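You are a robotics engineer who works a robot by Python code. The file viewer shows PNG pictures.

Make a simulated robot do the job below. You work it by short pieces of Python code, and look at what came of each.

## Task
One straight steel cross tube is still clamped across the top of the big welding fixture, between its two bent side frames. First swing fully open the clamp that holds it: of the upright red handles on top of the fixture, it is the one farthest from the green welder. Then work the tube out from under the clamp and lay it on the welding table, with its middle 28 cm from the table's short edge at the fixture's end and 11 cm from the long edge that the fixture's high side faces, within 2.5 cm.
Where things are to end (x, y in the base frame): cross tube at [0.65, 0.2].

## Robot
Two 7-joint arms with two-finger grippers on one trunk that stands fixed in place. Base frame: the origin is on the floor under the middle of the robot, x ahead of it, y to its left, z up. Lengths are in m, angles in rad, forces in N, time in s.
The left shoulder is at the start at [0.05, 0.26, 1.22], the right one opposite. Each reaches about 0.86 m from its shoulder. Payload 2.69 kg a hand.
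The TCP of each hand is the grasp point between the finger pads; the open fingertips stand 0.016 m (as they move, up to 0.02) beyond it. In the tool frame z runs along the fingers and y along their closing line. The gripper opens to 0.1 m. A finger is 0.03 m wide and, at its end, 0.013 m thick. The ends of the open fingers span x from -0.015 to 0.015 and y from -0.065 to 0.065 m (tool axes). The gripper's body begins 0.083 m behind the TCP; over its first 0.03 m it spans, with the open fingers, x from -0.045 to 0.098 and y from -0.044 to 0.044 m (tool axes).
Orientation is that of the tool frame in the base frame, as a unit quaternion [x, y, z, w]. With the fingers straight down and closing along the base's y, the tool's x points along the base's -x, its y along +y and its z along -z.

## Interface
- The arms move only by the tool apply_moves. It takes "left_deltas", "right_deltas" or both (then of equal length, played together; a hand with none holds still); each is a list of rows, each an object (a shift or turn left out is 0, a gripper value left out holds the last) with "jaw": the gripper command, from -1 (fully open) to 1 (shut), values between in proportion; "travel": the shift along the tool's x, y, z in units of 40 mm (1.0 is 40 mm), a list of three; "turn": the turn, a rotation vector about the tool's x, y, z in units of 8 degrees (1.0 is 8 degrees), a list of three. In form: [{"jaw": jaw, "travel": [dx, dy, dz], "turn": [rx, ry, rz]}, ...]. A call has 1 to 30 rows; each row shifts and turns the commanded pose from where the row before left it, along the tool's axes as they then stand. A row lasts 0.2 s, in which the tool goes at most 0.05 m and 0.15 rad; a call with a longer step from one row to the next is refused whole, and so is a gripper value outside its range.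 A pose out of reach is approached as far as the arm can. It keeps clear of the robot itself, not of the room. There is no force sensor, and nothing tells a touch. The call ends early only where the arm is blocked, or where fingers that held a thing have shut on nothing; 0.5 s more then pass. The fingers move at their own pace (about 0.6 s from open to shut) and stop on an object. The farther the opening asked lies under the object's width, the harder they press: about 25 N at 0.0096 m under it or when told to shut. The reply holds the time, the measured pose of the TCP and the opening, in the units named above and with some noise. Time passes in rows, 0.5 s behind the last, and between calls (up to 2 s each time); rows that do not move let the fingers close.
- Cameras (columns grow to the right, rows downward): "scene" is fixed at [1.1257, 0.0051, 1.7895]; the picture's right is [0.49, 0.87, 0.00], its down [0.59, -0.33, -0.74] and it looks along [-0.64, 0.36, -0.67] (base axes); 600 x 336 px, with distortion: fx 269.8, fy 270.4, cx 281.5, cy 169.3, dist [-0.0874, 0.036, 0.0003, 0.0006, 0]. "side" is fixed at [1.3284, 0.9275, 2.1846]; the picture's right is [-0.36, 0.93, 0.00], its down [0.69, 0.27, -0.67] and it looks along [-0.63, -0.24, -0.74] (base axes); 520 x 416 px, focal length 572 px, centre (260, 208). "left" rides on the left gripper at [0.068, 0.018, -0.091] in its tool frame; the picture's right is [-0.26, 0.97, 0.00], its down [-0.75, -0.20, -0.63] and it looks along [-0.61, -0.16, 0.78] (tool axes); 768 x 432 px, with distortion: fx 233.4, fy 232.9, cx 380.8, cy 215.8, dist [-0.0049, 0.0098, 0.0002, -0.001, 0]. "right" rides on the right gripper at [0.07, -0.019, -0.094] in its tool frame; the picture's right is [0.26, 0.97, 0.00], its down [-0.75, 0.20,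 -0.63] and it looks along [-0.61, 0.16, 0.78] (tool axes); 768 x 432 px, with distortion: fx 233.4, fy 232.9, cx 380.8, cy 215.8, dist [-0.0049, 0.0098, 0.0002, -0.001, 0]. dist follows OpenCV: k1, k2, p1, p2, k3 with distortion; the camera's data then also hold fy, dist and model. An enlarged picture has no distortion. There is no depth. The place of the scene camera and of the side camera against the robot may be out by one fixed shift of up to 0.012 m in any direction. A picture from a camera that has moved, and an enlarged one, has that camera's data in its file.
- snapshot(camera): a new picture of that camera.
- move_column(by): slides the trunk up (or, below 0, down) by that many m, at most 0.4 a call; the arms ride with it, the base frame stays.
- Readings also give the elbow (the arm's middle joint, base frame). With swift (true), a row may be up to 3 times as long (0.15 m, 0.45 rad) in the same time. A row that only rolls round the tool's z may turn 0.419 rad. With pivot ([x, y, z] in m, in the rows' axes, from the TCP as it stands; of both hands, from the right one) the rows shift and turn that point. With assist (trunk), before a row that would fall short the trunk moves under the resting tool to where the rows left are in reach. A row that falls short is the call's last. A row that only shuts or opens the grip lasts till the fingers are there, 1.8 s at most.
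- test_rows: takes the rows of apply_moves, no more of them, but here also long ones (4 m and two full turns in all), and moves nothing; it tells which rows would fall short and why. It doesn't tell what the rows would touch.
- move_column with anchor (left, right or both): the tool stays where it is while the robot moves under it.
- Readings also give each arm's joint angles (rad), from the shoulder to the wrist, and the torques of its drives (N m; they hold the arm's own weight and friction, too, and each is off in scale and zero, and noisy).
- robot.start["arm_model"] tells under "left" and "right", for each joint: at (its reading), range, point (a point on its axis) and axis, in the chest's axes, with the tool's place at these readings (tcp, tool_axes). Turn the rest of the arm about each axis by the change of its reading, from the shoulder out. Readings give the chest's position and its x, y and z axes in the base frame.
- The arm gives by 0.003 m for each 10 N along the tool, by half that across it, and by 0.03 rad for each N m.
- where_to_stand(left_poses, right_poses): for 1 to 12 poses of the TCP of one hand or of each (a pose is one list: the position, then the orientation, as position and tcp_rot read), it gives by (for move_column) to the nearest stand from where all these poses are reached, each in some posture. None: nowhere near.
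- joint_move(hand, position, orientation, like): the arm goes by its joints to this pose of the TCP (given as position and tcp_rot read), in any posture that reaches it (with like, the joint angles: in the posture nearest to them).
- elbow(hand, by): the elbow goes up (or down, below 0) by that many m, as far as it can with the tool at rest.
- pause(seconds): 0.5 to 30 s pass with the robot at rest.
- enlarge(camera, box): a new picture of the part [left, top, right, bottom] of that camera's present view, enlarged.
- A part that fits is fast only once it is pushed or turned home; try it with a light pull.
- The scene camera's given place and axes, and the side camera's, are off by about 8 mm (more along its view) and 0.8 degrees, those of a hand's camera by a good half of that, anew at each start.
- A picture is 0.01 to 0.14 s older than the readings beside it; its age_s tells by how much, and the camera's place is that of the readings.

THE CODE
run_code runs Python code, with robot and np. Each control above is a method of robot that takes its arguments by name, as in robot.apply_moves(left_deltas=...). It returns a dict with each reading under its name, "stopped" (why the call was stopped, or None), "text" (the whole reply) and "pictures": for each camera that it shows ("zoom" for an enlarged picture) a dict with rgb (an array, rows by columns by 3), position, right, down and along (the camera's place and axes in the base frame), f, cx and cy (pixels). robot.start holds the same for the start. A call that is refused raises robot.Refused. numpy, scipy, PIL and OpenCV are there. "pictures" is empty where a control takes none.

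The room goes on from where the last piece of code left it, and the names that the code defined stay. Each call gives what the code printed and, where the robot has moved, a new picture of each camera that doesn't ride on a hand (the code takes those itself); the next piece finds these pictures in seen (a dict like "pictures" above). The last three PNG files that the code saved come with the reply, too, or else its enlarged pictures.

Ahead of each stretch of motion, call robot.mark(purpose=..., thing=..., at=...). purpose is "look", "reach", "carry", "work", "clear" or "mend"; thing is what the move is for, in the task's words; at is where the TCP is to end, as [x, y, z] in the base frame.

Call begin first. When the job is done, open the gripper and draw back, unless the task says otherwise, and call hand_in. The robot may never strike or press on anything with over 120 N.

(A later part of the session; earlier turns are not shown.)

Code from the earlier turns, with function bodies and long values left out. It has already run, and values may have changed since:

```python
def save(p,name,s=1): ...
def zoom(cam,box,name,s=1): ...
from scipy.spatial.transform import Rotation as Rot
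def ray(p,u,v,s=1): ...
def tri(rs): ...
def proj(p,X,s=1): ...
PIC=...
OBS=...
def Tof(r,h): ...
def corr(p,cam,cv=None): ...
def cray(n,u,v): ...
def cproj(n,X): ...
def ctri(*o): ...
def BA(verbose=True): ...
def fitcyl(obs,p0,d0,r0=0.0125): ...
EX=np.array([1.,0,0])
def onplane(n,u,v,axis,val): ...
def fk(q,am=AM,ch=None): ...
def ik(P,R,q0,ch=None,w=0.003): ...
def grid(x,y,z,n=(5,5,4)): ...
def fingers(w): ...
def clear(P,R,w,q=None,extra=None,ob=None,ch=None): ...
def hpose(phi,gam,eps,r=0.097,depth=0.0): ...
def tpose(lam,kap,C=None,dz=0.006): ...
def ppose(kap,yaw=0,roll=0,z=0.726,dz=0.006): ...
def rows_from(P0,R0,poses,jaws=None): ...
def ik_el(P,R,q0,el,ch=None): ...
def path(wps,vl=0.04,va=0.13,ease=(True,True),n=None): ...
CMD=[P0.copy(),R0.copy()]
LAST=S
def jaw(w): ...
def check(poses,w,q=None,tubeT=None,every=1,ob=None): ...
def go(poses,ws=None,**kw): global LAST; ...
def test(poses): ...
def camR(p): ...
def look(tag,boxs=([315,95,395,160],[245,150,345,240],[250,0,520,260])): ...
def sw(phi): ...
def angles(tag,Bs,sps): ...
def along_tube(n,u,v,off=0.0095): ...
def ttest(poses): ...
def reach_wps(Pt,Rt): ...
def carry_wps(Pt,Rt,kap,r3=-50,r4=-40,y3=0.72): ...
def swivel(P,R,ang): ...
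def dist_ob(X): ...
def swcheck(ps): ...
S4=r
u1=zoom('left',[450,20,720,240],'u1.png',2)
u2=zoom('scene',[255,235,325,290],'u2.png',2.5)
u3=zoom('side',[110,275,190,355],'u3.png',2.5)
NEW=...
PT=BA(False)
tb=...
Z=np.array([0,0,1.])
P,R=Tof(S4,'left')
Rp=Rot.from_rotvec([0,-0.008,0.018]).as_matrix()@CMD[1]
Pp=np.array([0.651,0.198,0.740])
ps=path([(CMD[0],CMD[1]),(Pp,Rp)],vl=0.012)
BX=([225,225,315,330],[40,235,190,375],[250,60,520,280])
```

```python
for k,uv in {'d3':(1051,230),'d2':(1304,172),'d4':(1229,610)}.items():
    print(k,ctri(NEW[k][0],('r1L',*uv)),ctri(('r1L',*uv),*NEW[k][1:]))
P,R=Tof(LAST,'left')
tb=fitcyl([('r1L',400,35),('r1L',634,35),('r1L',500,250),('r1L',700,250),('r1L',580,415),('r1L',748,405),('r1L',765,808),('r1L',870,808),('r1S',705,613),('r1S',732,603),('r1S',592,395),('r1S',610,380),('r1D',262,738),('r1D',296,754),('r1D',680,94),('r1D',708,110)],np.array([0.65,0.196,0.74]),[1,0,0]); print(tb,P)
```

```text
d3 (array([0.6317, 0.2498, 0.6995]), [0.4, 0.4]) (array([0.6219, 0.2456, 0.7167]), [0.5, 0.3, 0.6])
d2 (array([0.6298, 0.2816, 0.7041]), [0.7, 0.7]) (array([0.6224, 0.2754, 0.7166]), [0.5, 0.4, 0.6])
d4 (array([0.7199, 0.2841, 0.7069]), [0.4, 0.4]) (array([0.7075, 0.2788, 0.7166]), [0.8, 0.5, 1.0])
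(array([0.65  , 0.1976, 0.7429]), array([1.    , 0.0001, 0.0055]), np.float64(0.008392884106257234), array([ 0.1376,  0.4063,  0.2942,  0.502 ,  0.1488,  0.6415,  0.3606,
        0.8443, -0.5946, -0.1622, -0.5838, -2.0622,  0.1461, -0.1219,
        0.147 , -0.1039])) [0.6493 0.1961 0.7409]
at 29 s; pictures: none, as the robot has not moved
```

```python
Pp=np.array([0.651,0.198,0.737])
ps=[(Pp,Rp)]*8
ws=[None,None,0.016,None,0.0192,None,0.0225,None]
robot.mark(purpose='carry',thing='cross tube',at=Pp.tolist())
r=go(ps,ws)
look('r2',BX)
```

```text
stopped None t 30.8 P [0.6505 0.1995 0.7402] err(x,s,h) mm [-0.5  0.6  3.5] rot err [ 0.001  0.    -0.004] w 0.0219
q [1.051, 0.201, -1.367, 0.62, -2.044, 1.051, -2.653] tau [16.19, -2.75, 3.35, 2.47, 0.35, -0.92, 0.11] elbow [0.339, 0.3083, 1.0614] chest [-0.0011, -0.0, 1.2189]
at 31 s; pictures: scene, side, r2L.png, r2S.png, r2D.png
```

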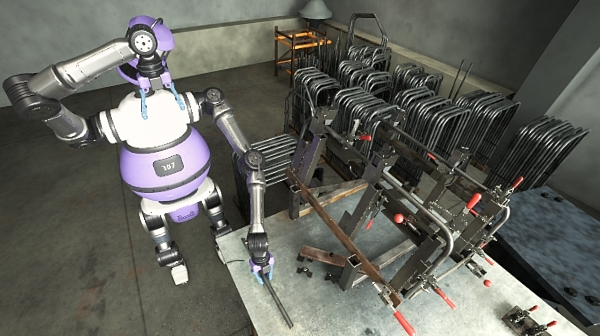

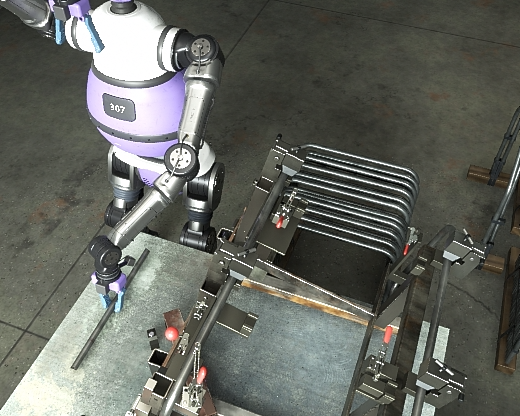

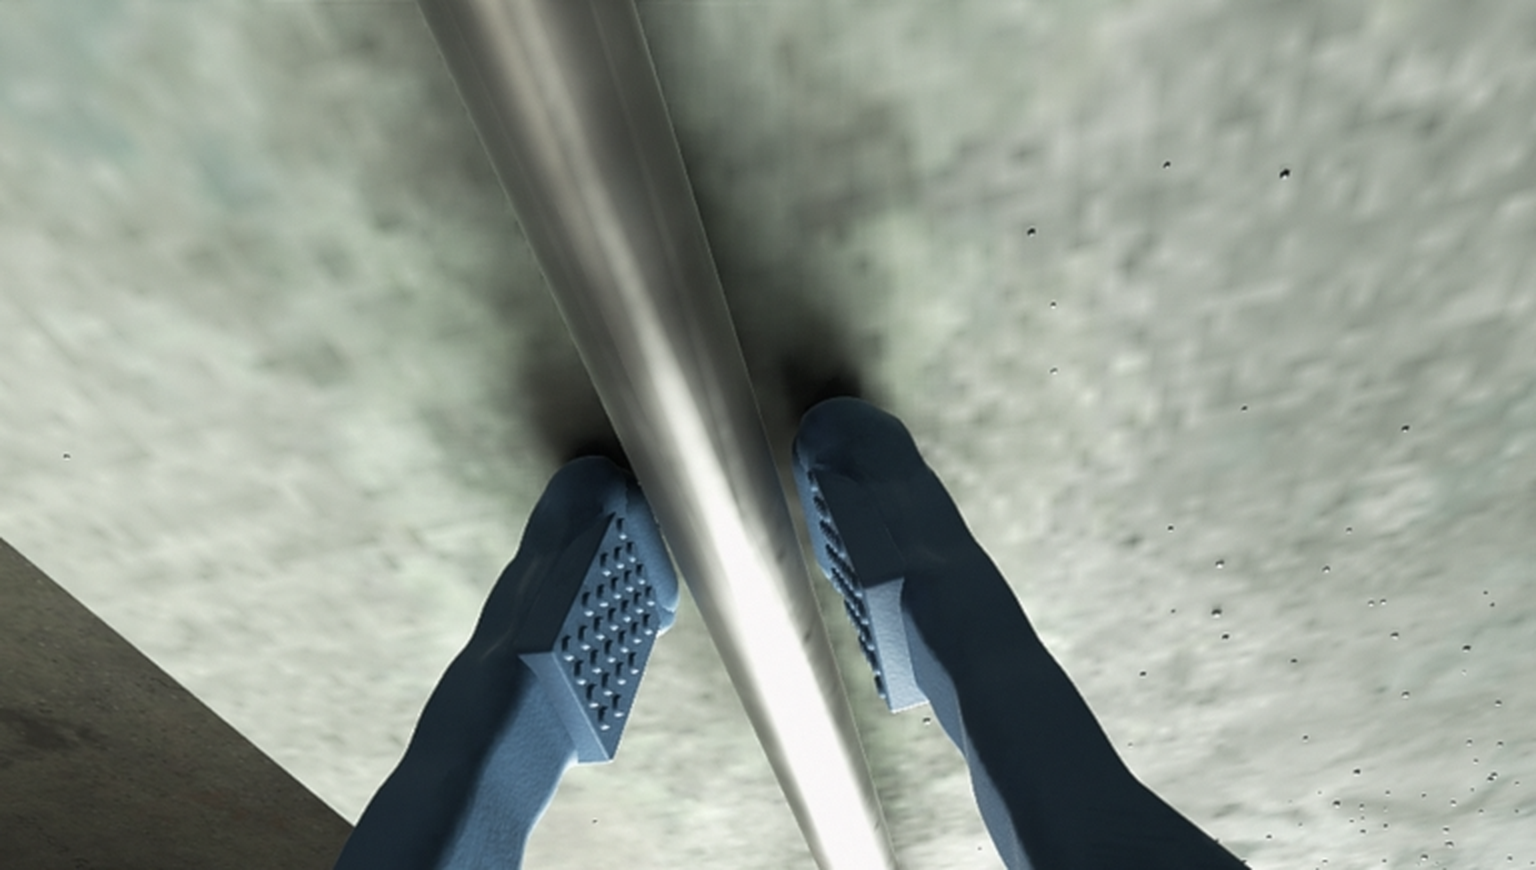

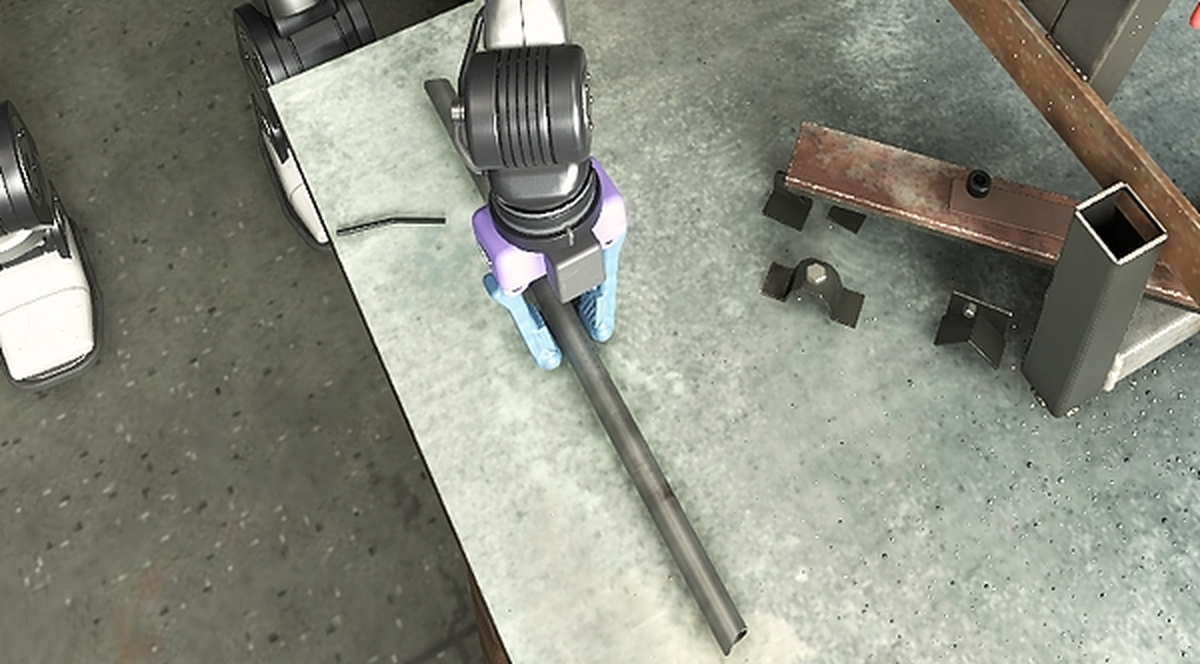

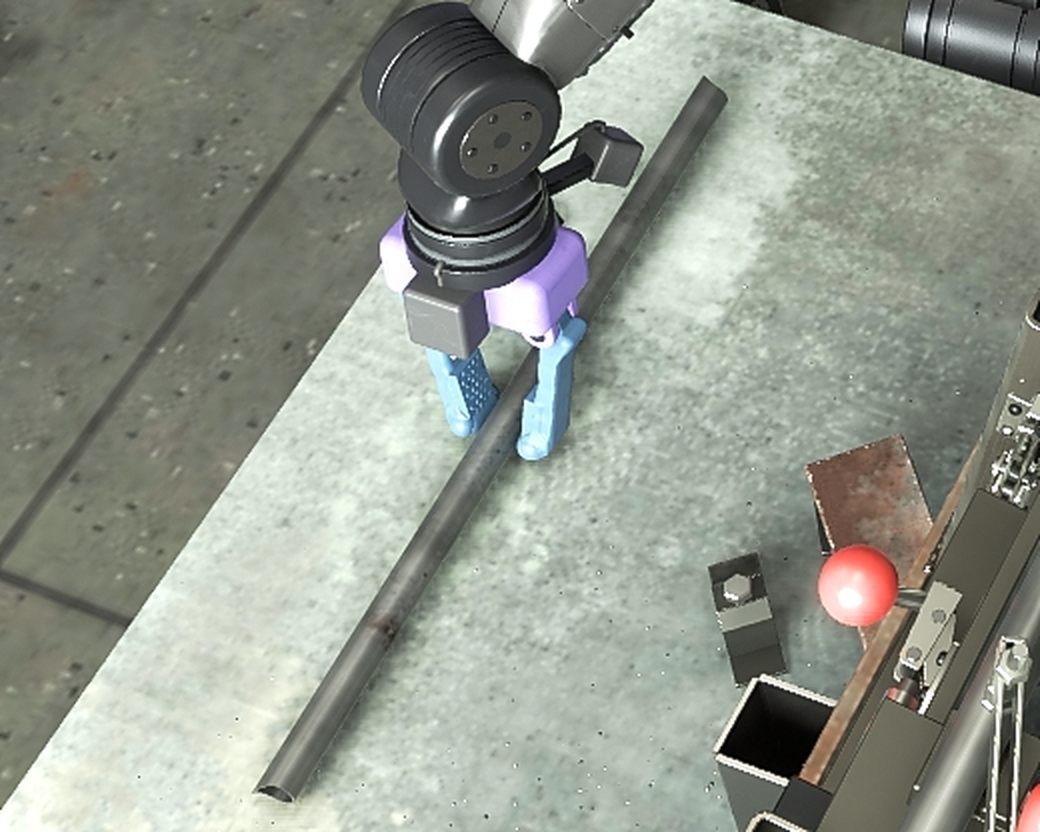

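```python
Pe=np.array([0.60,0.20,0.91])
up=path([(Pp,Rp),(Pp+[-0.004,0,0.05],Rp),(Pe,Rp)],vl=0.04)
ps=[(Pp,Rp)]+up
ws=[0.04]+list(np.linspace(0.05,0.1,len(up)))
robot.mark(purpose='clear',thing='cross tube',at=Pe.tolist())
r=go(ps,ws)
look('r3',BX)
```

```text
stopped None t 33.3 P [0.5985 0.2004 0.9108] err(x,s,h) mm [-1.5  0.2  0.9] rot err [-0.002  0.     0.002] w 0.1002
q [1.194, 0.545, -1.3, 1.382, -2.03, 1.45, -2.321] tau [16.67, 0.81, 6.83, 1.92, 0.0, -0.05, 0.08] elbow [0.327, 0.4149, 1.1178] chest [-0.0009, 0.0003, 1.2207]
at 33 s; pictures: scene, side, r3L.png, r3S.png, r3D.png
```

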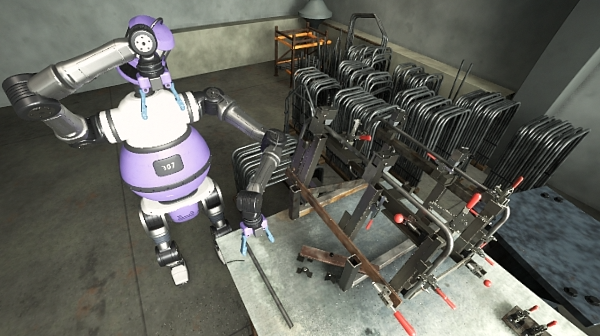

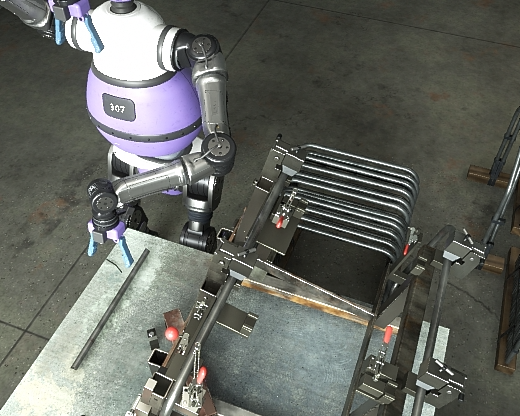

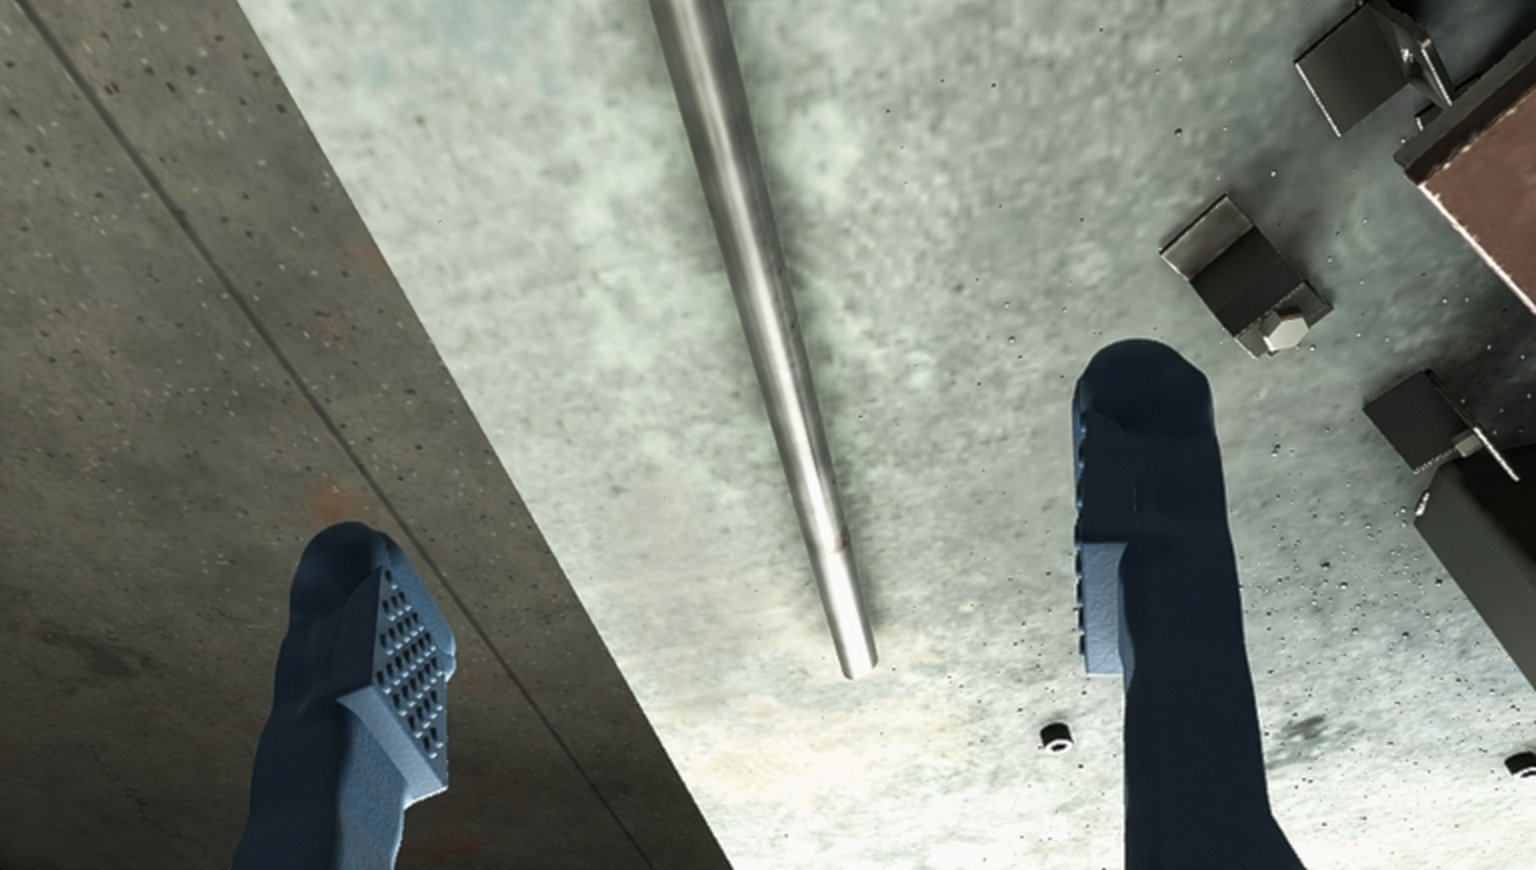

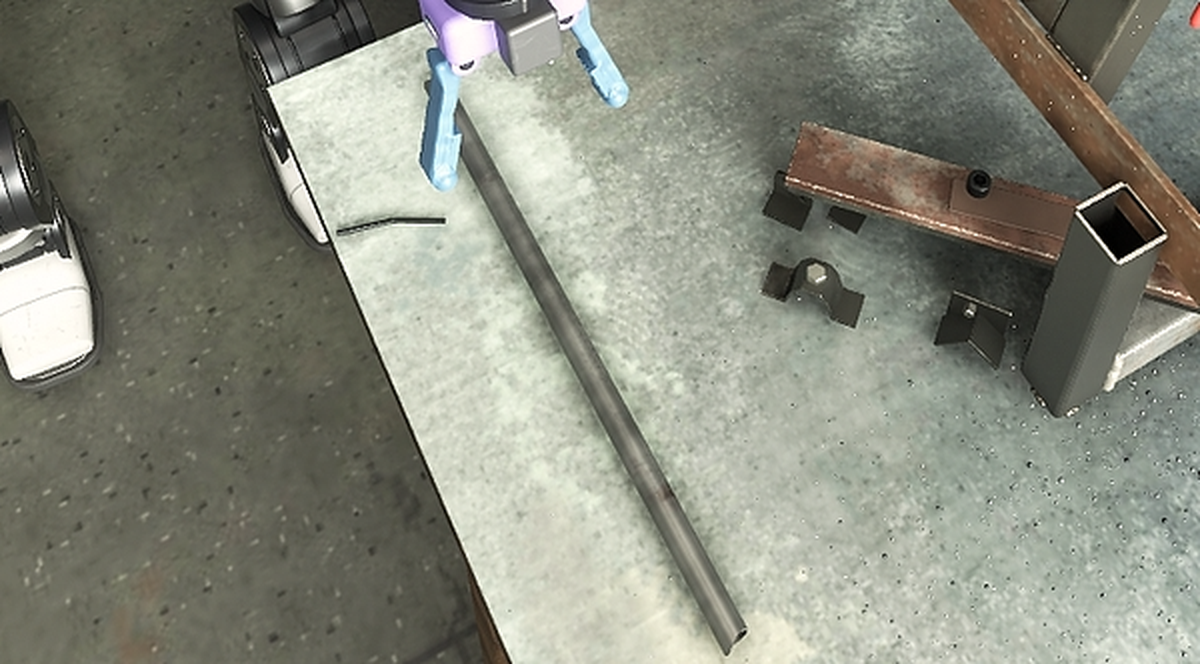

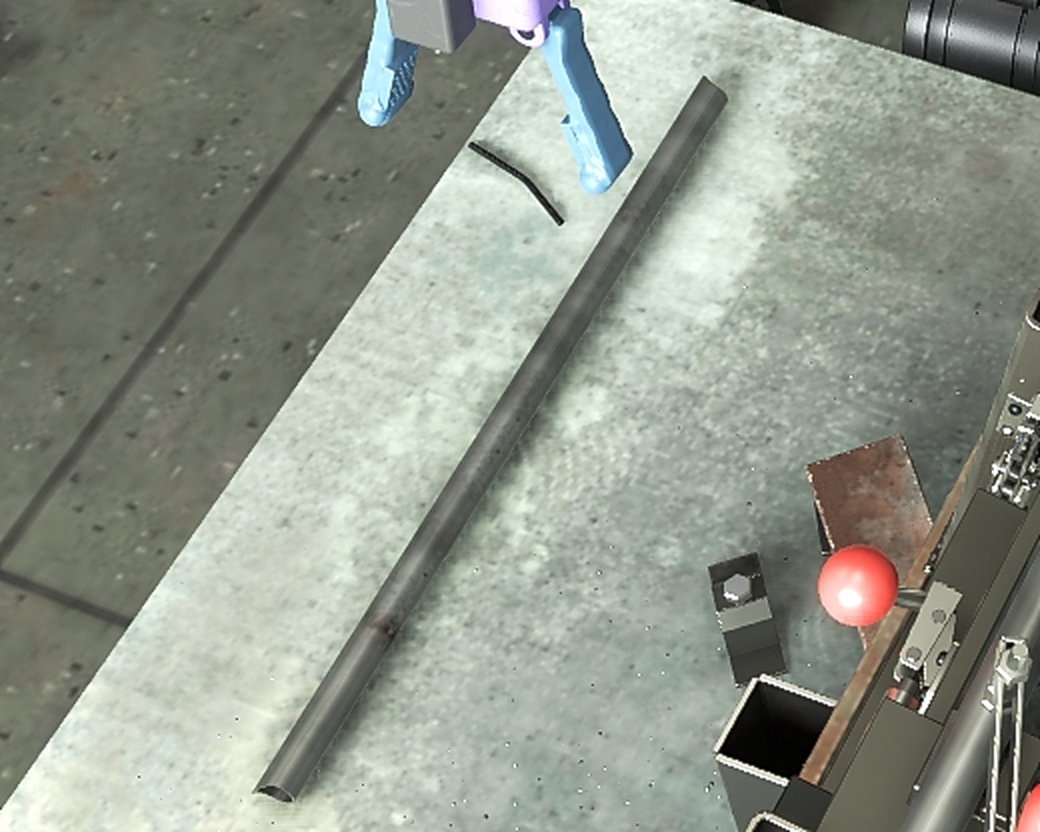

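```python
a=onplane('r3D',715,88,Z,0.7275); b=onplane('r3D',275,795,Z,0.7275); m=(a+b)/2
print(a,b,'middle',m,'from edges',m[:2]-PT['corner'][:2], 'far end by scene',onplane('r3S',737,641,Z,0.7275))
v1=zoom('side',[235,170,335,250],'v1.png',2); v2=zoom('scene',[315,100,395,160],'v2.png',2)
print(clear(*Tof(LAST,'left'),0.1,np.array(LAST['left_joint angles'])))
```

```text
[0.4352 0.1963 0.7275] [0.8646 0.2009 0.7275] middle [0.6499 0.1986 0.7275] from edges [0.2782 0.1132] far end by scene [0.8649 0.2017 0.7275]
v1.png (416, 520, 3) {'position': array([1.3284, 0.9275, 2.1846]), 'right': array([-0.3603,  0.9328,  0.    ]), 'down': array([ 0.6915,  0.2671, -0.6712]), 'along': array([-0.6261, -0.2418, -0.7413]), 'f': 2971.7, 'cx': 130.0, 'cy': 197.6, 'age_s': 0.103}
v2.png (332, 600, 3) {'position': array([1.1257, 0.0051, 1.7895]), 'right': array([0.4896, 0.8719, 0.    ]), 'down': array([ 0.5875, -0.3299, -0.7389]), 'along': array([-0.6443,  0.3618, -0.6738]), 'f': 1462.1, 'cx': -104.5, 'cy': 382.1, 'age_s': 0.101}
{'fing': (164, 'post'), 'body': (204, 'post'), 'cam': (208, 'post'), 'fore': (74, 'low'), 'upper': (64, 'low')}
at 33 s; pictures: v1.png, v2.png
```

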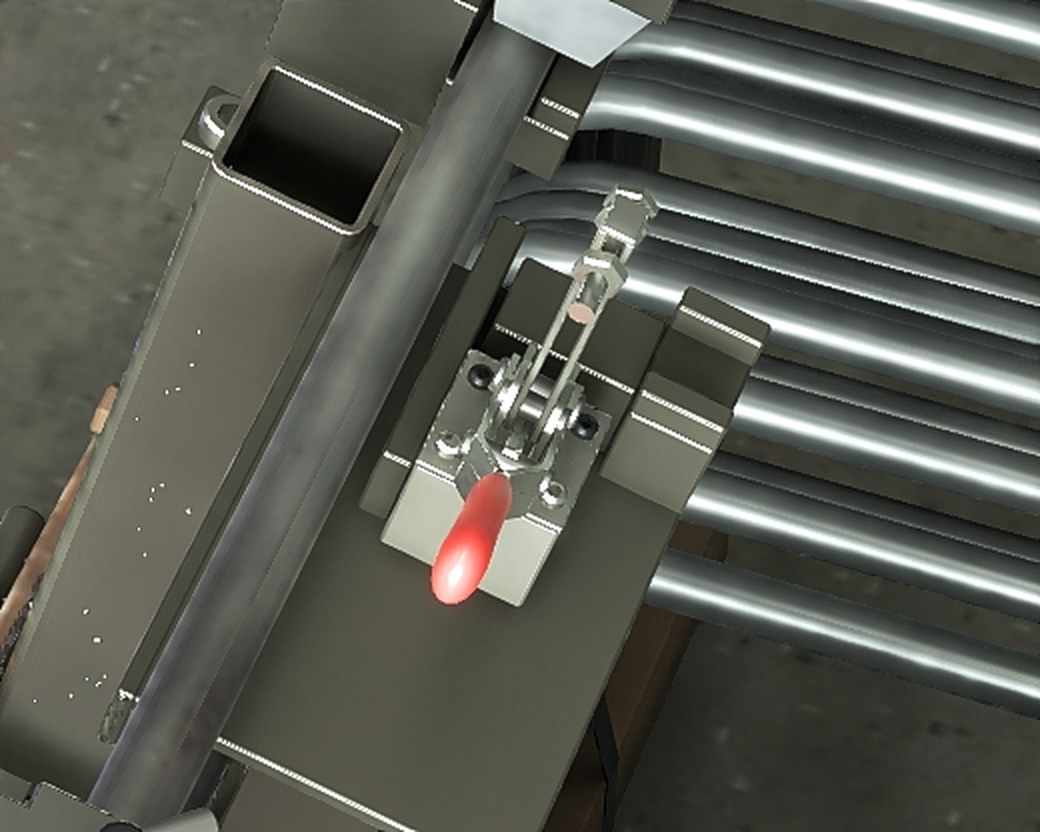

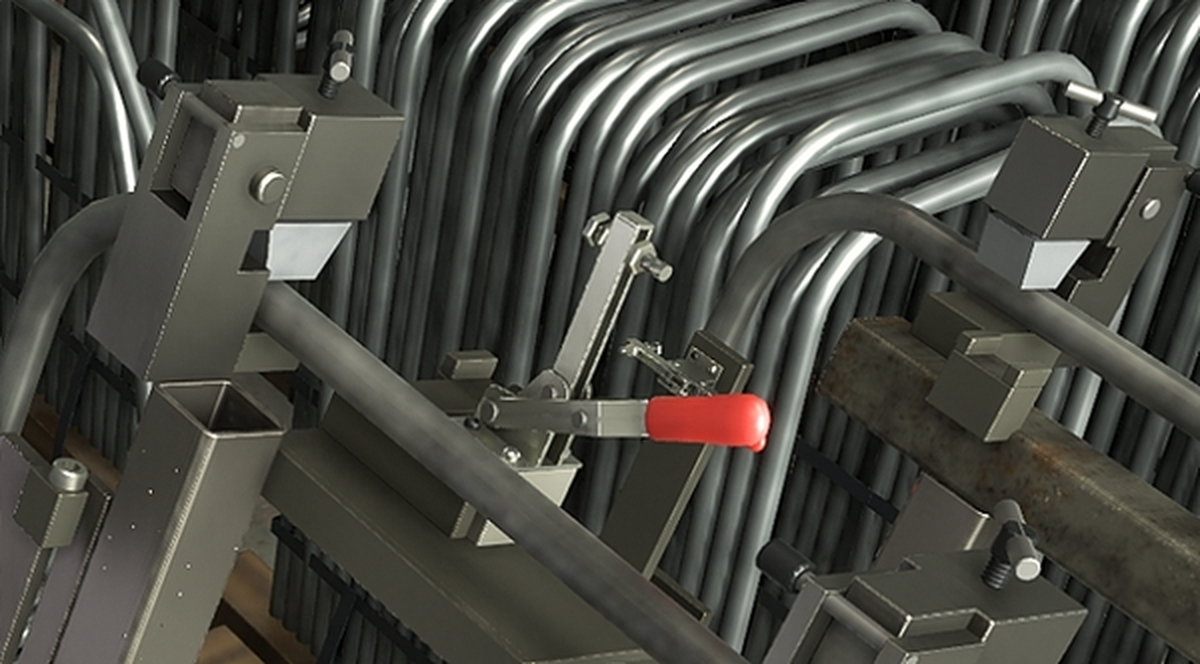

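Request:
hand_in()

```text
Handed in.
```

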